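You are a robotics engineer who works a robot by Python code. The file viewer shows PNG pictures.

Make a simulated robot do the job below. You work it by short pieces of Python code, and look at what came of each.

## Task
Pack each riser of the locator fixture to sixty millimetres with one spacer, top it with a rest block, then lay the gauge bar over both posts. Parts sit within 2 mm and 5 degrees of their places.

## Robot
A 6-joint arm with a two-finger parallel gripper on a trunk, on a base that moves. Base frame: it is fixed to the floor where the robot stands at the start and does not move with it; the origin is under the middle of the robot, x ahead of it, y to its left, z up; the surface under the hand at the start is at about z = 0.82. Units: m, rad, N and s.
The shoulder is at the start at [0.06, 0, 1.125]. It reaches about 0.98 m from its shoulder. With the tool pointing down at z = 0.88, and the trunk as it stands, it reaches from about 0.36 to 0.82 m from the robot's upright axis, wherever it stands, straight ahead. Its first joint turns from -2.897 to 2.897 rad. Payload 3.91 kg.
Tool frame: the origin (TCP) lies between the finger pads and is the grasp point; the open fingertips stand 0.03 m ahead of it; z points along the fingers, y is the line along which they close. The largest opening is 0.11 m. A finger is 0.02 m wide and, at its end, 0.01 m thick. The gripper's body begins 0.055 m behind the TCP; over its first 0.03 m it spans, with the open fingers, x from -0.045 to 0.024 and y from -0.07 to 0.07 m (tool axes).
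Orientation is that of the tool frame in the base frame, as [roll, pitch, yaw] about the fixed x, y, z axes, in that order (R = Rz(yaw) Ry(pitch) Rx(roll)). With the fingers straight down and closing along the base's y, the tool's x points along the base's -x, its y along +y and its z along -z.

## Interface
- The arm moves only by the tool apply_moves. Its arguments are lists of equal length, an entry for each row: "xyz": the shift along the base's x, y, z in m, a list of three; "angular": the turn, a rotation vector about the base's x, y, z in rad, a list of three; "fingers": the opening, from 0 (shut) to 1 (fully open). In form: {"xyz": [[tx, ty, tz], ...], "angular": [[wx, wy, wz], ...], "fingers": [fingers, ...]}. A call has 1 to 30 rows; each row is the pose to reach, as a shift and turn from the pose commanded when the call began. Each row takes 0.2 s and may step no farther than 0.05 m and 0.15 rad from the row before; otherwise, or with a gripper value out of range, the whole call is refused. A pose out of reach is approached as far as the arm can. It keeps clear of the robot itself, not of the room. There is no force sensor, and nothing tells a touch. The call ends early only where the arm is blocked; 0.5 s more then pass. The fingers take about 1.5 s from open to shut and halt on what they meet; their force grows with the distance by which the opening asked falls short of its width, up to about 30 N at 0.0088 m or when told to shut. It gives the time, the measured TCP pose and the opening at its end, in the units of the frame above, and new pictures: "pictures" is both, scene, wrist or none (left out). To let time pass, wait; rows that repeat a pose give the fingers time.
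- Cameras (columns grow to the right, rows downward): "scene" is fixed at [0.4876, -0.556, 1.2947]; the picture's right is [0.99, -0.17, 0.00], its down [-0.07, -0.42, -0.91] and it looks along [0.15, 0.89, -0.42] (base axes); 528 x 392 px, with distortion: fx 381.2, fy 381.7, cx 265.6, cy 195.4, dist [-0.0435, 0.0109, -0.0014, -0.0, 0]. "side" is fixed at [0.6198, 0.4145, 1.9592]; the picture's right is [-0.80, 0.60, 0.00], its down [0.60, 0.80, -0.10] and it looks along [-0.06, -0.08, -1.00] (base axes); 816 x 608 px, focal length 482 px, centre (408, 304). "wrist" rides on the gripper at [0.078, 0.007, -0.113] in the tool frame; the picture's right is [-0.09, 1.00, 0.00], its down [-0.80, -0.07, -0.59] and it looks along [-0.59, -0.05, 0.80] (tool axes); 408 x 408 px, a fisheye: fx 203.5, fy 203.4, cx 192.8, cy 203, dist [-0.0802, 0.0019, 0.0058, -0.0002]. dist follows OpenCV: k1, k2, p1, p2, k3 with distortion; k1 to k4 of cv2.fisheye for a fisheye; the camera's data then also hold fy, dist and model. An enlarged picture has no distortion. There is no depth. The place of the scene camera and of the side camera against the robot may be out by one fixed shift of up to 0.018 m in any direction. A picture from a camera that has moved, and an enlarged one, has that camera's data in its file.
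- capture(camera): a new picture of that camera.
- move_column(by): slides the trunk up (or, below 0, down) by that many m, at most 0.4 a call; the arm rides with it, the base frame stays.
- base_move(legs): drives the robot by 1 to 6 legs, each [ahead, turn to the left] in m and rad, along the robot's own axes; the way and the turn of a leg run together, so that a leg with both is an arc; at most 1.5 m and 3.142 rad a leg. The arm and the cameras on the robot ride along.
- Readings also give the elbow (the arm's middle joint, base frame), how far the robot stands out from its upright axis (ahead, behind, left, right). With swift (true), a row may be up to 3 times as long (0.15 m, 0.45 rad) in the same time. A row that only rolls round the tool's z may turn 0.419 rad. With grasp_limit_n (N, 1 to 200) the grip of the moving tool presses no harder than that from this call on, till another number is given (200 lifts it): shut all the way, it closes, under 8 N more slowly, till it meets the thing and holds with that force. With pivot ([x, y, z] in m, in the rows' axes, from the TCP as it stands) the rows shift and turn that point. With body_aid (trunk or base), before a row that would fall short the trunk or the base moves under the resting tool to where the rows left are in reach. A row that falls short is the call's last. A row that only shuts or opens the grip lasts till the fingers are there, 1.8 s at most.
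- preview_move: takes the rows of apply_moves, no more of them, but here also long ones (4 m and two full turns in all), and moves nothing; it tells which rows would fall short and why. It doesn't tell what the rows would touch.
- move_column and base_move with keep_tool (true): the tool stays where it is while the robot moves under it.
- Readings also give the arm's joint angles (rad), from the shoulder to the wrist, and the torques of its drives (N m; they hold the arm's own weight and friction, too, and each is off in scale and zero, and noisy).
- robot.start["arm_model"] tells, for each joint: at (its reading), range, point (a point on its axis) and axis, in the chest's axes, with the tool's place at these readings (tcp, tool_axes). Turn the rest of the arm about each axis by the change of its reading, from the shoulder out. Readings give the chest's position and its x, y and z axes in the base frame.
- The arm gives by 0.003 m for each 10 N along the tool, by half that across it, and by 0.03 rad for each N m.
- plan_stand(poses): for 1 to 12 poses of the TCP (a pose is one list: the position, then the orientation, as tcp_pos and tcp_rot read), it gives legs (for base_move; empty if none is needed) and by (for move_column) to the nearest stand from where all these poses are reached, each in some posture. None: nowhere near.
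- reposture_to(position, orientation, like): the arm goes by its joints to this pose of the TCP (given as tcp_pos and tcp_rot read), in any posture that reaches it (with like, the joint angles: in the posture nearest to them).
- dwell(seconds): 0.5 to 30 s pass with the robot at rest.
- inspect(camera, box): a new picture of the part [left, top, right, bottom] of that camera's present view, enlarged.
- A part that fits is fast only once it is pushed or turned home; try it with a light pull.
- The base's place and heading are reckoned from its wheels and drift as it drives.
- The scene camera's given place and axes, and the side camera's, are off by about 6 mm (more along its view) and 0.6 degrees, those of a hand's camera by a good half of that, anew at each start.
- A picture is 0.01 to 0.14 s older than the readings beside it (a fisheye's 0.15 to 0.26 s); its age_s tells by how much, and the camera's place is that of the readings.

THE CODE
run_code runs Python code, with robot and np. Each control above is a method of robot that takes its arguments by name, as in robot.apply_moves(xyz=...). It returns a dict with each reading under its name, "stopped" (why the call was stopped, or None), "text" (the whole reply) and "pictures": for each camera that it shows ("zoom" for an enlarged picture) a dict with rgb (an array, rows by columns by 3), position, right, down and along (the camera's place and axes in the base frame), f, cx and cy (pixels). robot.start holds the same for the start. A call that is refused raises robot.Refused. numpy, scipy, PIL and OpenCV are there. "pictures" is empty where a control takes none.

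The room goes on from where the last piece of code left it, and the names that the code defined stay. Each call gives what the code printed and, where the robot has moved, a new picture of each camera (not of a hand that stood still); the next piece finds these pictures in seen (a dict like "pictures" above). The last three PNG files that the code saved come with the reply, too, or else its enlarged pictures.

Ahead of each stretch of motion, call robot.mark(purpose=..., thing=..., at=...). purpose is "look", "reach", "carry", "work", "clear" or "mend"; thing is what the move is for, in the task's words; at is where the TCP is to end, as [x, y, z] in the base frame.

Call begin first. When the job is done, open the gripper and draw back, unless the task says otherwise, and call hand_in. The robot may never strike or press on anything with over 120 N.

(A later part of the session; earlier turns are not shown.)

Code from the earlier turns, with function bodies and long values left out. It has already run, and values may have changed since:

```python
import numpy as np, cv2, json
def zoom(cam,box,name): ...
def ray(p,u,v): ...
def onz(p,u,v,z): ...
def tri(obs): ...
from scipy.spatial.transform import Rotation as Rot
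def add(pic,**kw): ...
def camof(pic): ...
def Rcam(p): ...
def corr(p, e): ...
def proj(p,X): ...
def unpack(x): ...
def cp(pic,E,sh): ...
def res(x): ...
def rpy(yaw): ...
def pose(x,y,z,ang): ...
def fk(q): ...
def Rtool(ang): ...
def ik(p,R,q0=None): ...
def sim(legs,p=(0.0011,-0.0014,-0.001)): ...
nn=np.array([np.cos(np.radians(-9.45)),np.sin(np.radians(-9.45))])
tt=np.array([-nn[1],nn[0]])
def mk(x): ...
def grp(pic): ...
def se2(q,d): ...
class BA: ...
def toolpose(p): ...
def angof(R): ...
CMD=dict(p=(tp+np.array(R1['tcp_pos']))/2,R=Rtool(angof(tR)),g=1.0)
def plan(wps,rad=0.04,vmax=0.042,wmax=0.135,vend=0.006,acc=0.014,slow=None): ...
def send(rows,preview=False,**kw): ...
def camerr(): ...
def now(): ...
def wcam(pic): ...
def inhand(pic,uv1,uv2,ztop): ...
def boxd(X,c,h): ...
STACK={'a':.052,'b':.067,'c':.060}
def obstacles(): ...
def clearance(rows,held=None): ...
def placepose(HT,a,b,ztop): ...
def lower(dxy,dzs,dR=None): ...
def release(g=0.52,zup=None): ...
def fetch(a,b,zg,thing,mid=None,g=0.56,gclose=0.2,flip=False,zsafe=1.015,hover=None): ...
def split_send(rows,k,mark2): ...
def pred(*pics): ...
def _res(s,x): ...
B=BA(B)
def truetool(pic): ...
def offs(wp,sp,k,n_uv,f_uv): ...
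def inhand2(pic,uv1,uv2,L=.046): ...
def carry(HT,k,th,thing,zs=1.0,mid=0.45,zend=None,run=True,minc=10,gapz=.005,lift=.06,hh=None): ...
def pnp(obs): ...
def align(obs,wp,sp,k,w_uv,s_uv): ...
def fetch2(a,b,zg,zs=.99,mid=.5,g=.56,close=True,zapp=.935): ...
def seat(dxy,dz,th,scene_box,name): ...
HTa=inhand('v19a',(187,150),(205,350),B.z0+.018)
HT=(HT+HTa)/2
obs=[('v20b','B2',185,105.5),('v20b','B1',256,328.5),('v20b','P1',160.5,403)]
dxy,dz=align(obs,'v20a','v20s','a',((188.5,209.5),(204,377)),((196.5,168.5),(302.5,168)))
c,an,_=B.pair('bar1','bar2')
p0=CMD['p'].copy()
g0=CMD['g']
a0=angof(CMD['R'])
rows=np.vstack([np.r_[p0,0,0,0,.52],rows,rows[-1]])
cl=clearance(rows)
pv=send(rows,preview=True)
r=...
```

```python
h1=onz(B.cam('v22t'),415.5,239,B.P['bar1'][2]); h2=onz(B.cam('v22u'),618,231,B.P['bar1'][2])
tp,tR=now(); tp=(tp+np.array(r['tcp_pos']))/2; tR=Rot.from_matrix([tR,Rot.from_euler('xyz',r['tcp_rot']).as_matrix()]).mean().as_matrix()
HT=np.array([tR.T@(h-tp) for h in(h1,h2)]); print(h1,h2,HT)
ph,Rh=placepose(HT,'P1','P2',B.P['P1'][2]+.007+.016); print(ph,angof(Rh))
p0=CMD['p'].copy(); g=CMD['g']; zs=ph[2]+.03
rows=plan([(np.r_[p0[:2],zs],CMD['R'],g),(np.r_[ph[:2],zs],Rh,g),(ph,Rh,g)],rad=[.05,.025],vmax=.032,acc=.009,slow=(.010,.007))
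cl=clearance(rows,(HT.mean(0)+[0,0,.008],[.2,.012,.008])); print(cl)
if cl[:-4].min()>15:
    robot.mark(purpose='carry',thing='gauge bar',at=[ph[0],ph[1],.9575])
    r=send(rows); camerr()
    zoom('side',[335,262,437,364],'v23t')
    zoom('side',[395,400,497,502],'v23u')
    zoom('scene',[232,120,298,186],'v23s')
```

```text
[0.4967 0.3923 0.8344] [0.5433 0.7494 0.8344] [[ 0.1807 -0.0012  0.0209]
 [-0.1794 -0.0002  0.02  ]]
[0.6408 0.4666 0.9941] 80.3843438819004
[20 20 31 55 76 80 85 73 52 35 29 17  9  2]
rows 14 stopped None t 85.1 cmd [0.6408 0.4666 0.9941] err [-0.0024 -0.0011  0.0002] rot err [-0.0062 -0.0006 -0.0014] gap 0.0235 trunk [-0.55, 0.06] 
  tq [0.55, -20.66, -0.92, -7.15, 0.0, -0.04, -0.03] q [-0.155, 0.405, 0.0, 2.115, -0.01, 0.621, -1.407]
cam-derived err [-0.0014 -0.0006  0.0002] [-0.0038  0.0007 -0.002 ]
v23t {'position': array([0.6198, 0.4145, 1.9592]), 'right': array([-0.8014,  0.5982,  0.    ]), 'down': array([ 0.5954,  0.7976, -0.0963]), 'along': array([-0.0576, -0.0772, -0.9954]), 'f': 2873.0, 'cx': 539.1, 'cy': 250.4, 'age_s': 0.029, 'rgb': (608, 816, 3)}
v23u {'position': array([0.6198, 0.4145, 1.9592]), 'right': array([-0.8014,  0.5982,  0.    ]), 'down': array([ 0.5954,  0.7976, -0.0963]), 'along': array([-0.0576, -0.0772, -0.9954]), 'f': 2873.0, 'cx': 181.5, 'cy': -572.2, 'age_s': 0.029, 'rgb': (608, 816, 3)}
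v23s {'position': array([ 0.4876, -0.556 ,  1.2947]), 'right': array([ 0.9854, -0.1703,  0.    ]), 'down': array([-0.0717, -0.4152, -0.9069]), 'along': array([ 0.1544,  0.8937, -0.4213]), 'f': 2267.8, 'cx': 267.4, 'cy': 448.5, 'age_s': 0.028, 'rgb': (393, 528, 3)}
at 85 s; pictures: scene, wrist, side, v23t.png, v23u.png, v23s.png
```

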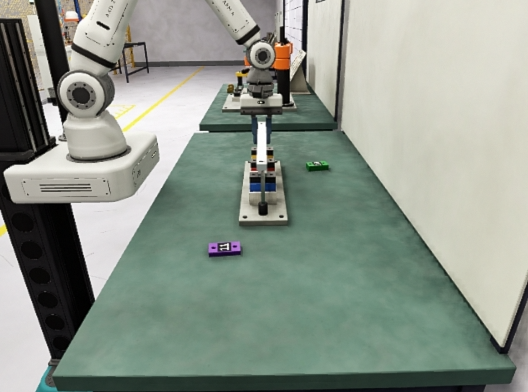

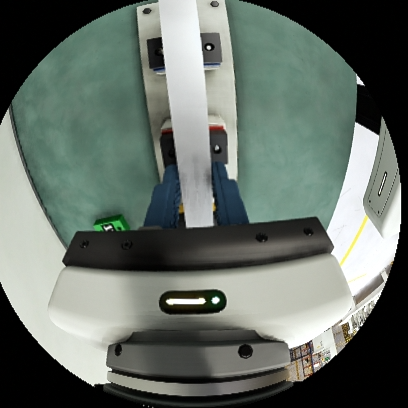

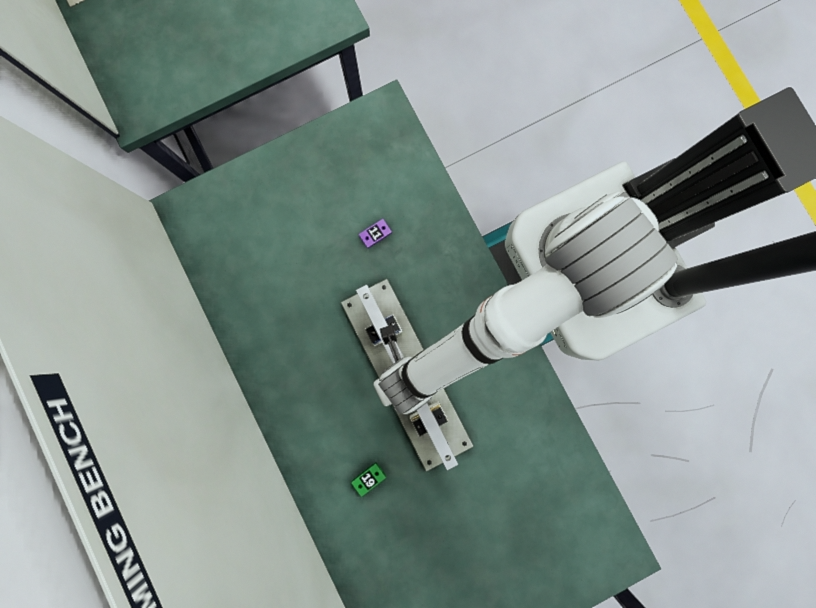

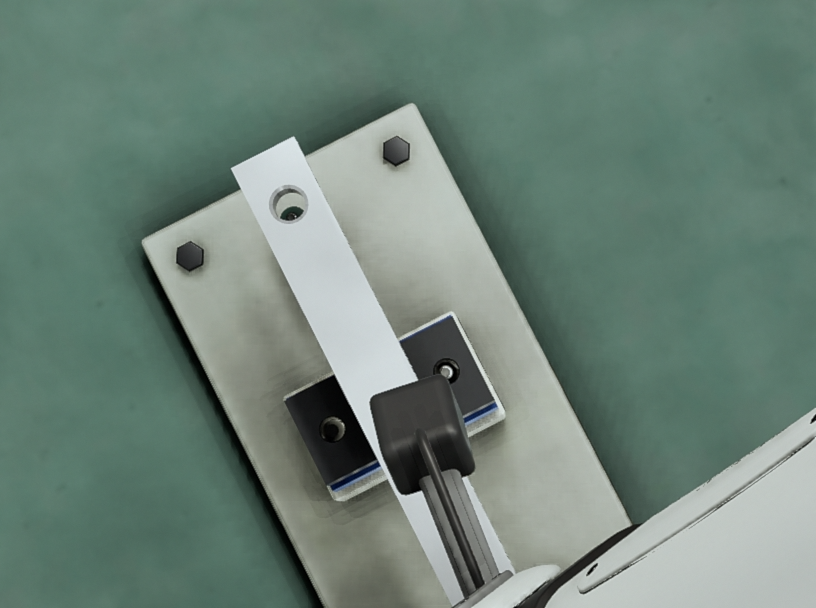

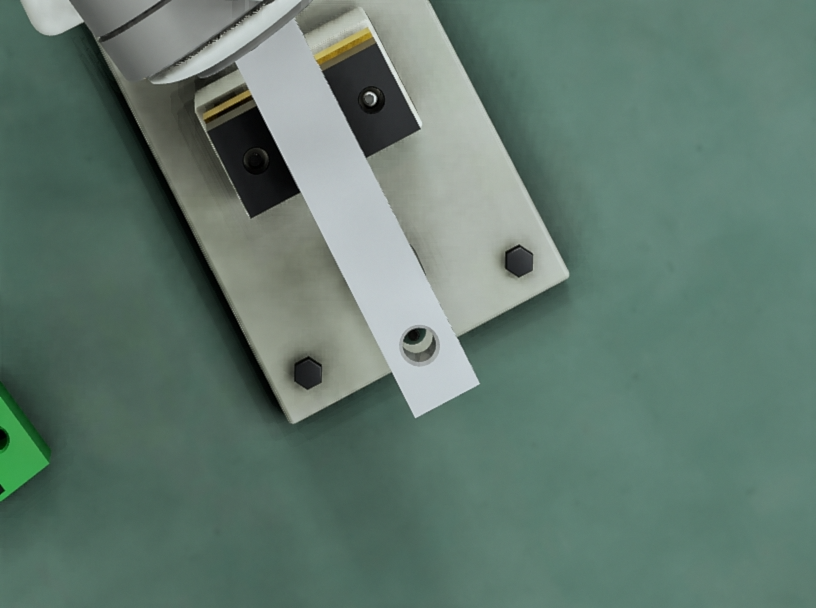

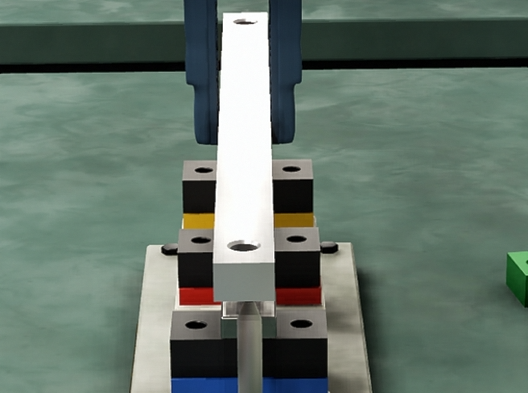

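```python
D=[]
for nm,(sp,su),cu in(('P1',('v23t',(288.5,204)),(243.5,246.5)),('P2',('v23u',(419.5,345.5)),(245,21))):
    X,e=tri([(B.cam(sp),*su),(B.cam('v23s'),*cu)]); d=X-B.P[nm]; D.append(d)
    Y=onz(B.cam(sp),*su,X[2])-B.P[nm]
    print(nm,'n,t,z',np.array([d[:2]@nn,d[:2]@tt,d[2]]),np.round(e,4),'side only n,t',np.array([Y[:2]@nn,Y[:2]@tt]),'tip px',proj(B.cam(sp),B.P[nm]),proj(B.cam('v23s'),B.P[nm]))
```

```text
P1 n,t,z [-0.0019 -0.0014  0.0233] [0. 0.] side only n,t [-0.0019 -0.0014] tip px [[291.2762 217.6183]] [[249.1352 299.9406]]
P2 n,t,z [-0.0009 -0.0012  0.0236] [0. 0.] side only n,t [-0.0008 -0.0012] tip px [[413.2458 334.478 ]] [[247.2425  62.9827]]
at 85 s; pictures: none, as the robot has not moved
```

```python
dxy=0.0014*nn+0.0013*tt
r=send(lower(dxy,[.001,.003,.006,.010,.015,.021,.027,.032,.035,.0365],dR=[0,0,.0028])); camerr()
zoom('side',[335,262,437,364],'v24t')
zoom('side',[395,400,497,502],'v24u')
zoom('scene',[232,125,298,191],'v24s')
```

```text
rows 10 stopped None t 87.4 cmd [0.6424 0.4677 0.9576] err [-0.0005 -0.0002  0.001 ] rot err [-0.0052 -0.0007 -0.0012] gap 0.0235 trunk [-0.55, 0.06] 
  tq [0.05, -19.23, -0.81, -6.18, 0.14, -0.28, 0.03] q [-0.157, 0.482, 0.0, 2.122, -0.01, 0.536, -1.405]
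cam-derived err [-0.0014  0.0006  0.0015] [-0.0044 -0.0004 -0.001 ]
v24t {'position': array([0.6198, 0.4145, 1.9592]), 'right': array([-0.8014,  0.5982,  0.    ]), 'down': array([ 0.5954,  0.7976, -0.0963]), 'along': array([-0.0576, -0.0772, -0.9954]), 'f': 2873.0, 'cx': 539.1, 'cy': 250.4, 'age_s': 0.034, 'rgb': (608, 816, 3)}
v24u {'position': array([0.6198, 0.4145, 1.9592]), 'right': array([-0.8014,  0.5982,  0.    ]), 'down': array([ 0.5954,  0.7976, -0.0963]), 'along': array([-0.0576, -0.0772, -0.9954]), 'f': 2873.0, 'cx': 181.5, 'cy': -572.2, 'age_s': 0.034, 'rgb': (608, 816, 3)}
v24s {'position': array([ 0.4876, -0.556 ,  1.2947]), 'right': array([ 0.9854, -0.1703,  0.    ]), 'down': array([-0.0717, -0.4152, -0.9069]), 'along': array([ 0.1544,  0.8937, -0.4213]), 'f': 2267.8, 'cx': 267.4, 'cy': 418.6, 'age_s': 0.033, 'rgb': (393, 528, 3)}
at 87 s; pictures: scene, wrist, side, v24t.png, v24u.png, v24s.png
```

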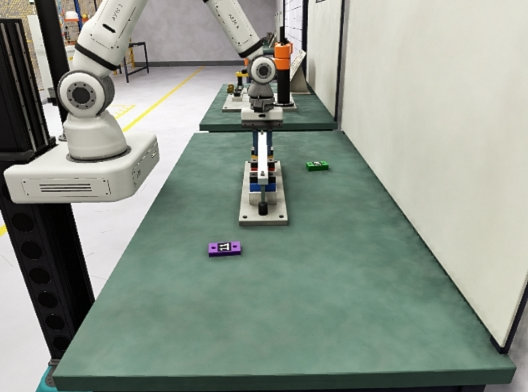

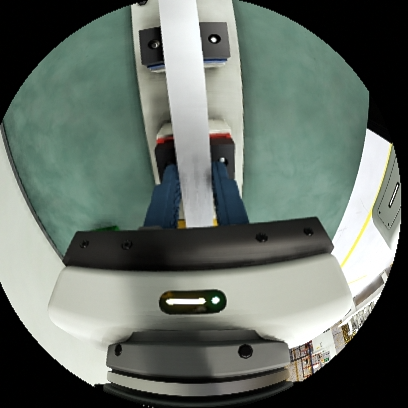

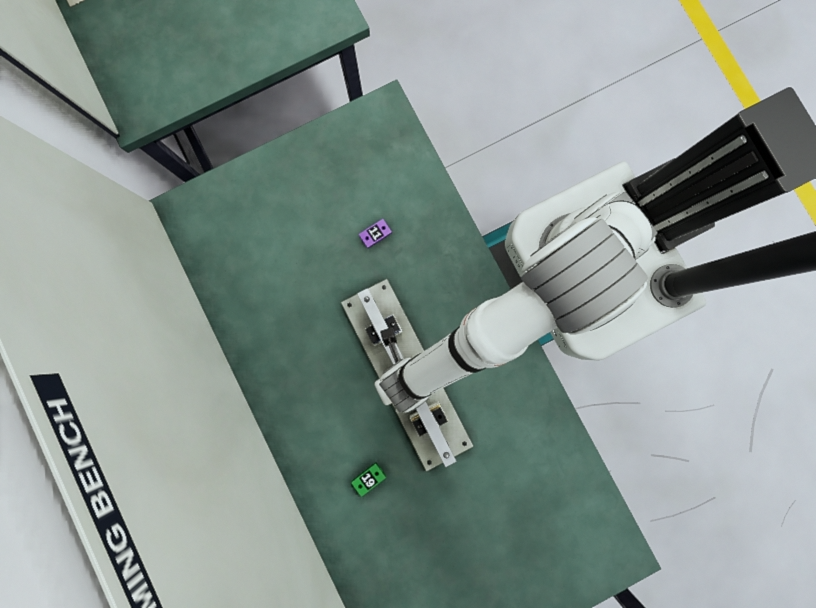

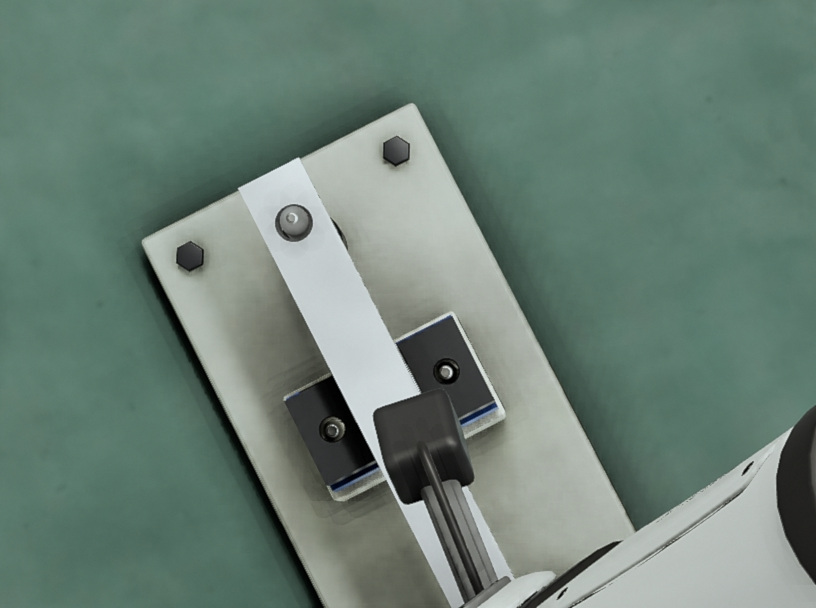

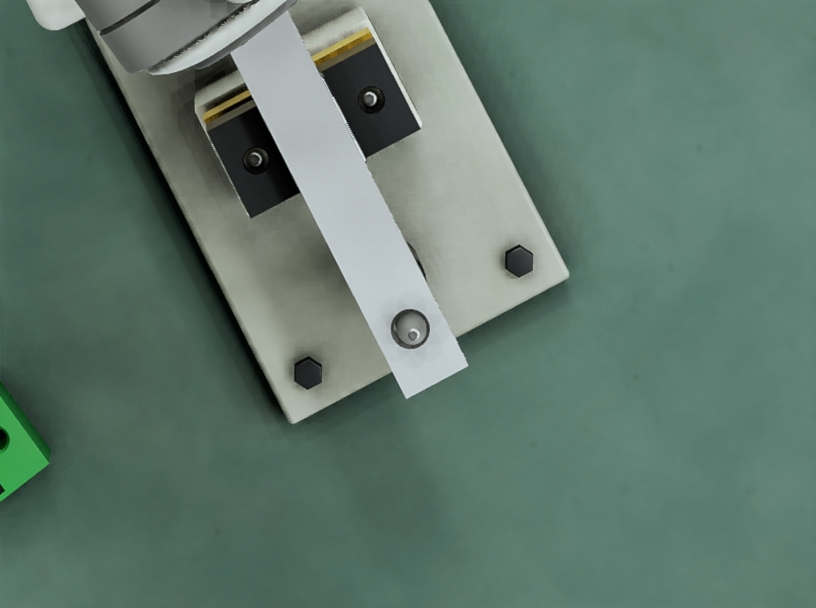

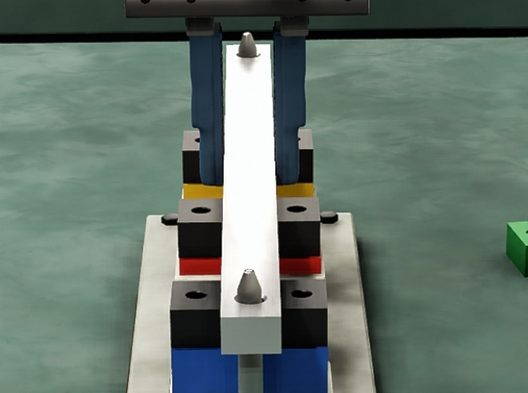

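```python
p0=CMD['p'].copy(); g0=CMD['g']; CMD['g']=.42
end=np.r_[p0[:2]-0.11*nn,1.12]
rows=plan([(p0+[0,0,.07],CMD['R'],.7),(end,CMD['R'],1.0)],rad=.04)
CMD['g']=g0; rows=np.vstack([np.r_[p0,0,0,0,.42],rows])
robot.mark(purpose='clear',thing='gauge bar',at=end.tolist())
r=send(rows)
zoom('side',[320,265,540,485],'f1')
zoom('scene',[232,125,298,191],'f2')
zoom('wrist',[60,20,200,200],'f3')
```

```text
rows 9 stopped None t 90.1 cmd [0.5339 0.4857 1.12  ] err [ 0.0009 -0.0008 -0.0008] rot err [-0.0052 -0.0007 -0.0012] gap 0.1099 trunk [-0.55, 0.06] 
  tq [0.52, -8.59, -0.88, -8.1, 0.0, -0.02, 0.0] q [-0.211, -0.044, 0.0, 2.29, -0.007, 0.894, -1.356]
f1 {'position': array([0.6198, 0.4145, 1.9592]), 'right': array([-0.8014,  0.5982,  0.    ]), 'down': array([ 0.5954,  0.7976, -0.0963]), 'along': array([-0.0576, -0.0772, -0.9954]), 'f': 1332.0, 'cx': 347.2, 'cy': 107.8, 'age_s': 0.04, 'rgb': (608, 816, 3)}
f2 {'position': array([ 0.4876, -0.556 ,  1.2947]), 'right': array([ 0.9854, -0.1703,  0.    ]), 'down': array([-0.0717, -0.4152, -0.9069]), 'along': array([ 0.1544,  0.8937, -0.4213]), 'f': 2267.8, 'cx': 267.4, 'cy': 418.6, 'age_s': 0.039, 'rgb': (393, 528, 3)}
f3 {'position': array([0.5136, 0.4109, 1.2326]), 'right': array([-0.9676,  0.2524, -0.0034]), 'down': array([0.2019, 0.7821, 0.5895]), 'along': array([ 0.1515,  0.5698, -0.8078]), 'f': 185.3, 'cx': 397.2, 'cy': 397.2, 'age_s': 0.195, 'rgb': (408, 408, 3)}
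at 90 s; pictures: scene, wrist, side, f1.png, f2.png, f3.png
```

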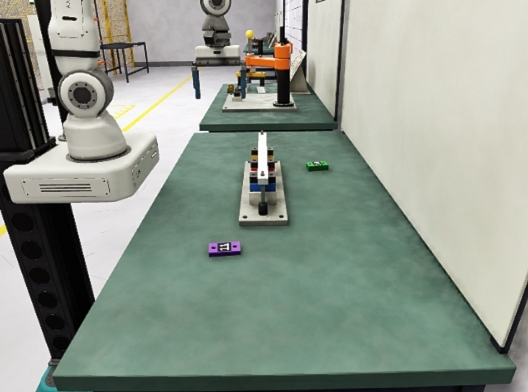

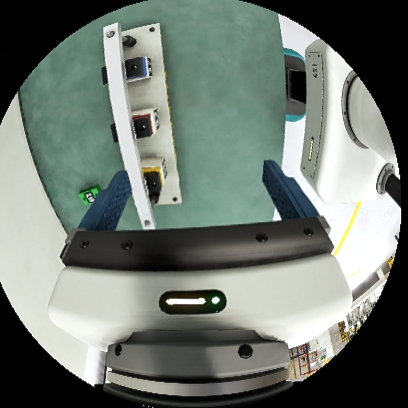

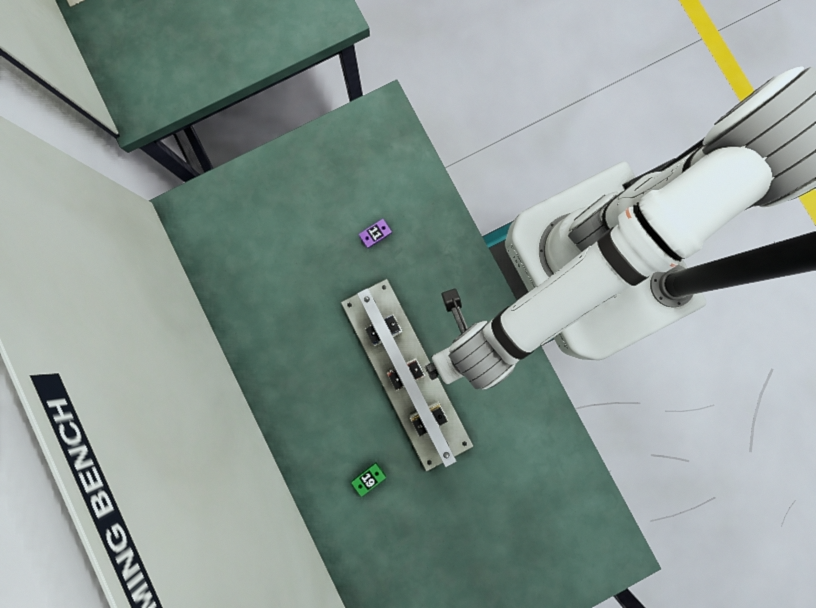

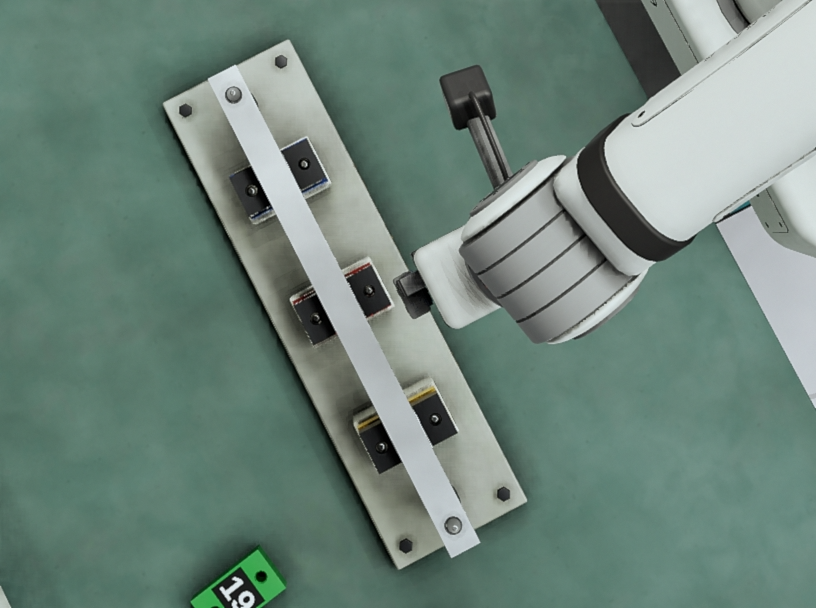

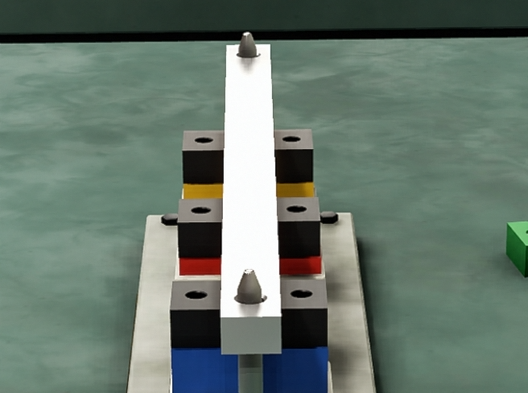

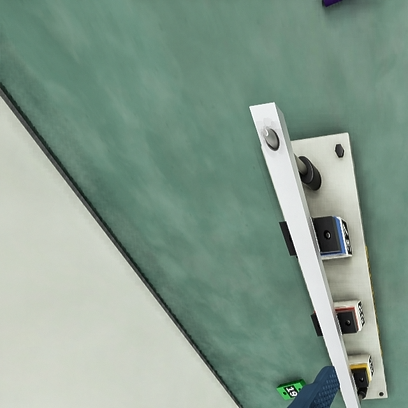

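```python
q=B.cam('f2')
for nm,uv in dict(a_n=(196,294.5),a_f=(302,293.5),b_n=(201,210),b_f=(296.5,208.5),c_n=(203.5,140),c_f=(291,139),P1=(250,298),P2=(248,55)).items():
    o,d=ray(q,*uv); X=o+d*(((B.P[nm]-o)[:2]@tt)/(d[:2]@tt))
    print(nm,'top above plate mm',round((X[2]-B.z0-.015)*1000,1),'off pin mm',round(((X-B.P[nm])[:2]@nn)*1000,1))
zoom('wrist',[100,50,165,115],'f4')
zoom('wrist',[110,105,175,170],'f5')
zoom('scene',[232,160,298,226],'f6')
```

```text
a_n top above plate mm 78.7 off pin mm -0.5
a_f top above plate mm 78.6 off pin mm -0.2
b_n top above plate mm 78.7 off pin mm -0.1
b_f top above plate mm 78.9 off pin mm -0.0
c_n top above plate mm 78.6 off pin mm -0.4
c_f top above plate mm 78.7 off pin mm -0.4
P1 top above plate mm 104.7 off pin mm 0.2
P2 top above plate mm 104.4 off pin mm 0.3
f4 {'position': array([0.5136, 0.4109, 1.2326]), 'right': array([-0.9676,  0.2524, -0.0034]), 'down': array([0.2019, 0.7821, 0.5895]), 'along': array([ 0.1515,  0.5698, -0.8078]), 'f': 583.1, 'cx': 454.9, 'cy': 684.5, 'age_s': 0.195, 'rgb': (408, 408, 3)}
f5 {'position': array([0.5136, 0.4109, 1.2326]), 'right': array([-0.9676,  0.2524, -0.0034]), 'down': array([0.2019, 0.7821, 0.5895]), 'along': array([ 0.1515,  0.5698, -0.8078]), 'f': 974.1, 'cx': 486.8, 'cy': 568.4, 'age_s': 0.195, 'rgb': (408, 408, 3)}
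f6 {'position': array([ 0.4876, -0.556 ,  1.2947]), 'right': array([ 0.9854, -0.1703,  0.    ]), 'down': array([-0.0717, -0.4152, -0.9069]), 'along': array([ 0.1544,  0.8937, -0.4213]), 'f': 2267.8, 'cx': 267.4, 'cy': 210.5, 'age_s': 0.039, 'rgb': (393, 528, 3)}
at 90 s; pictures: f4.png, f5.png, f6.png
```

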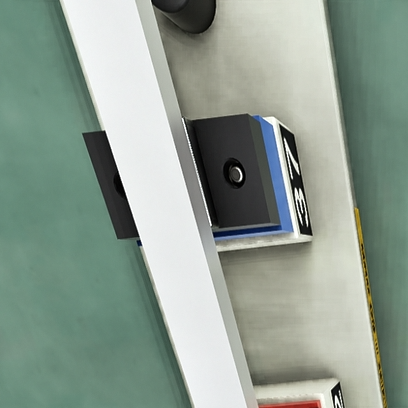

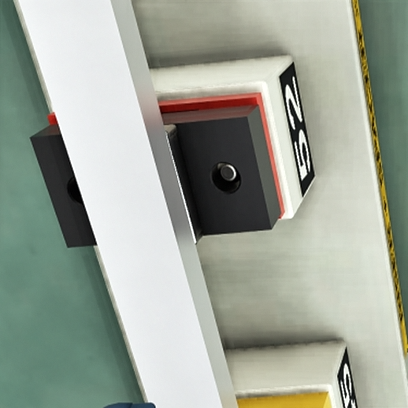

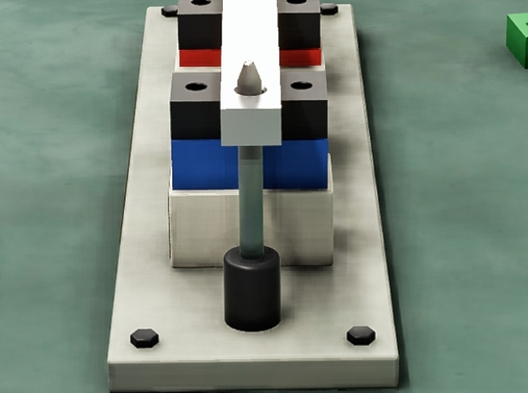

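Request:
hand_in()

```text
Handed in.
```

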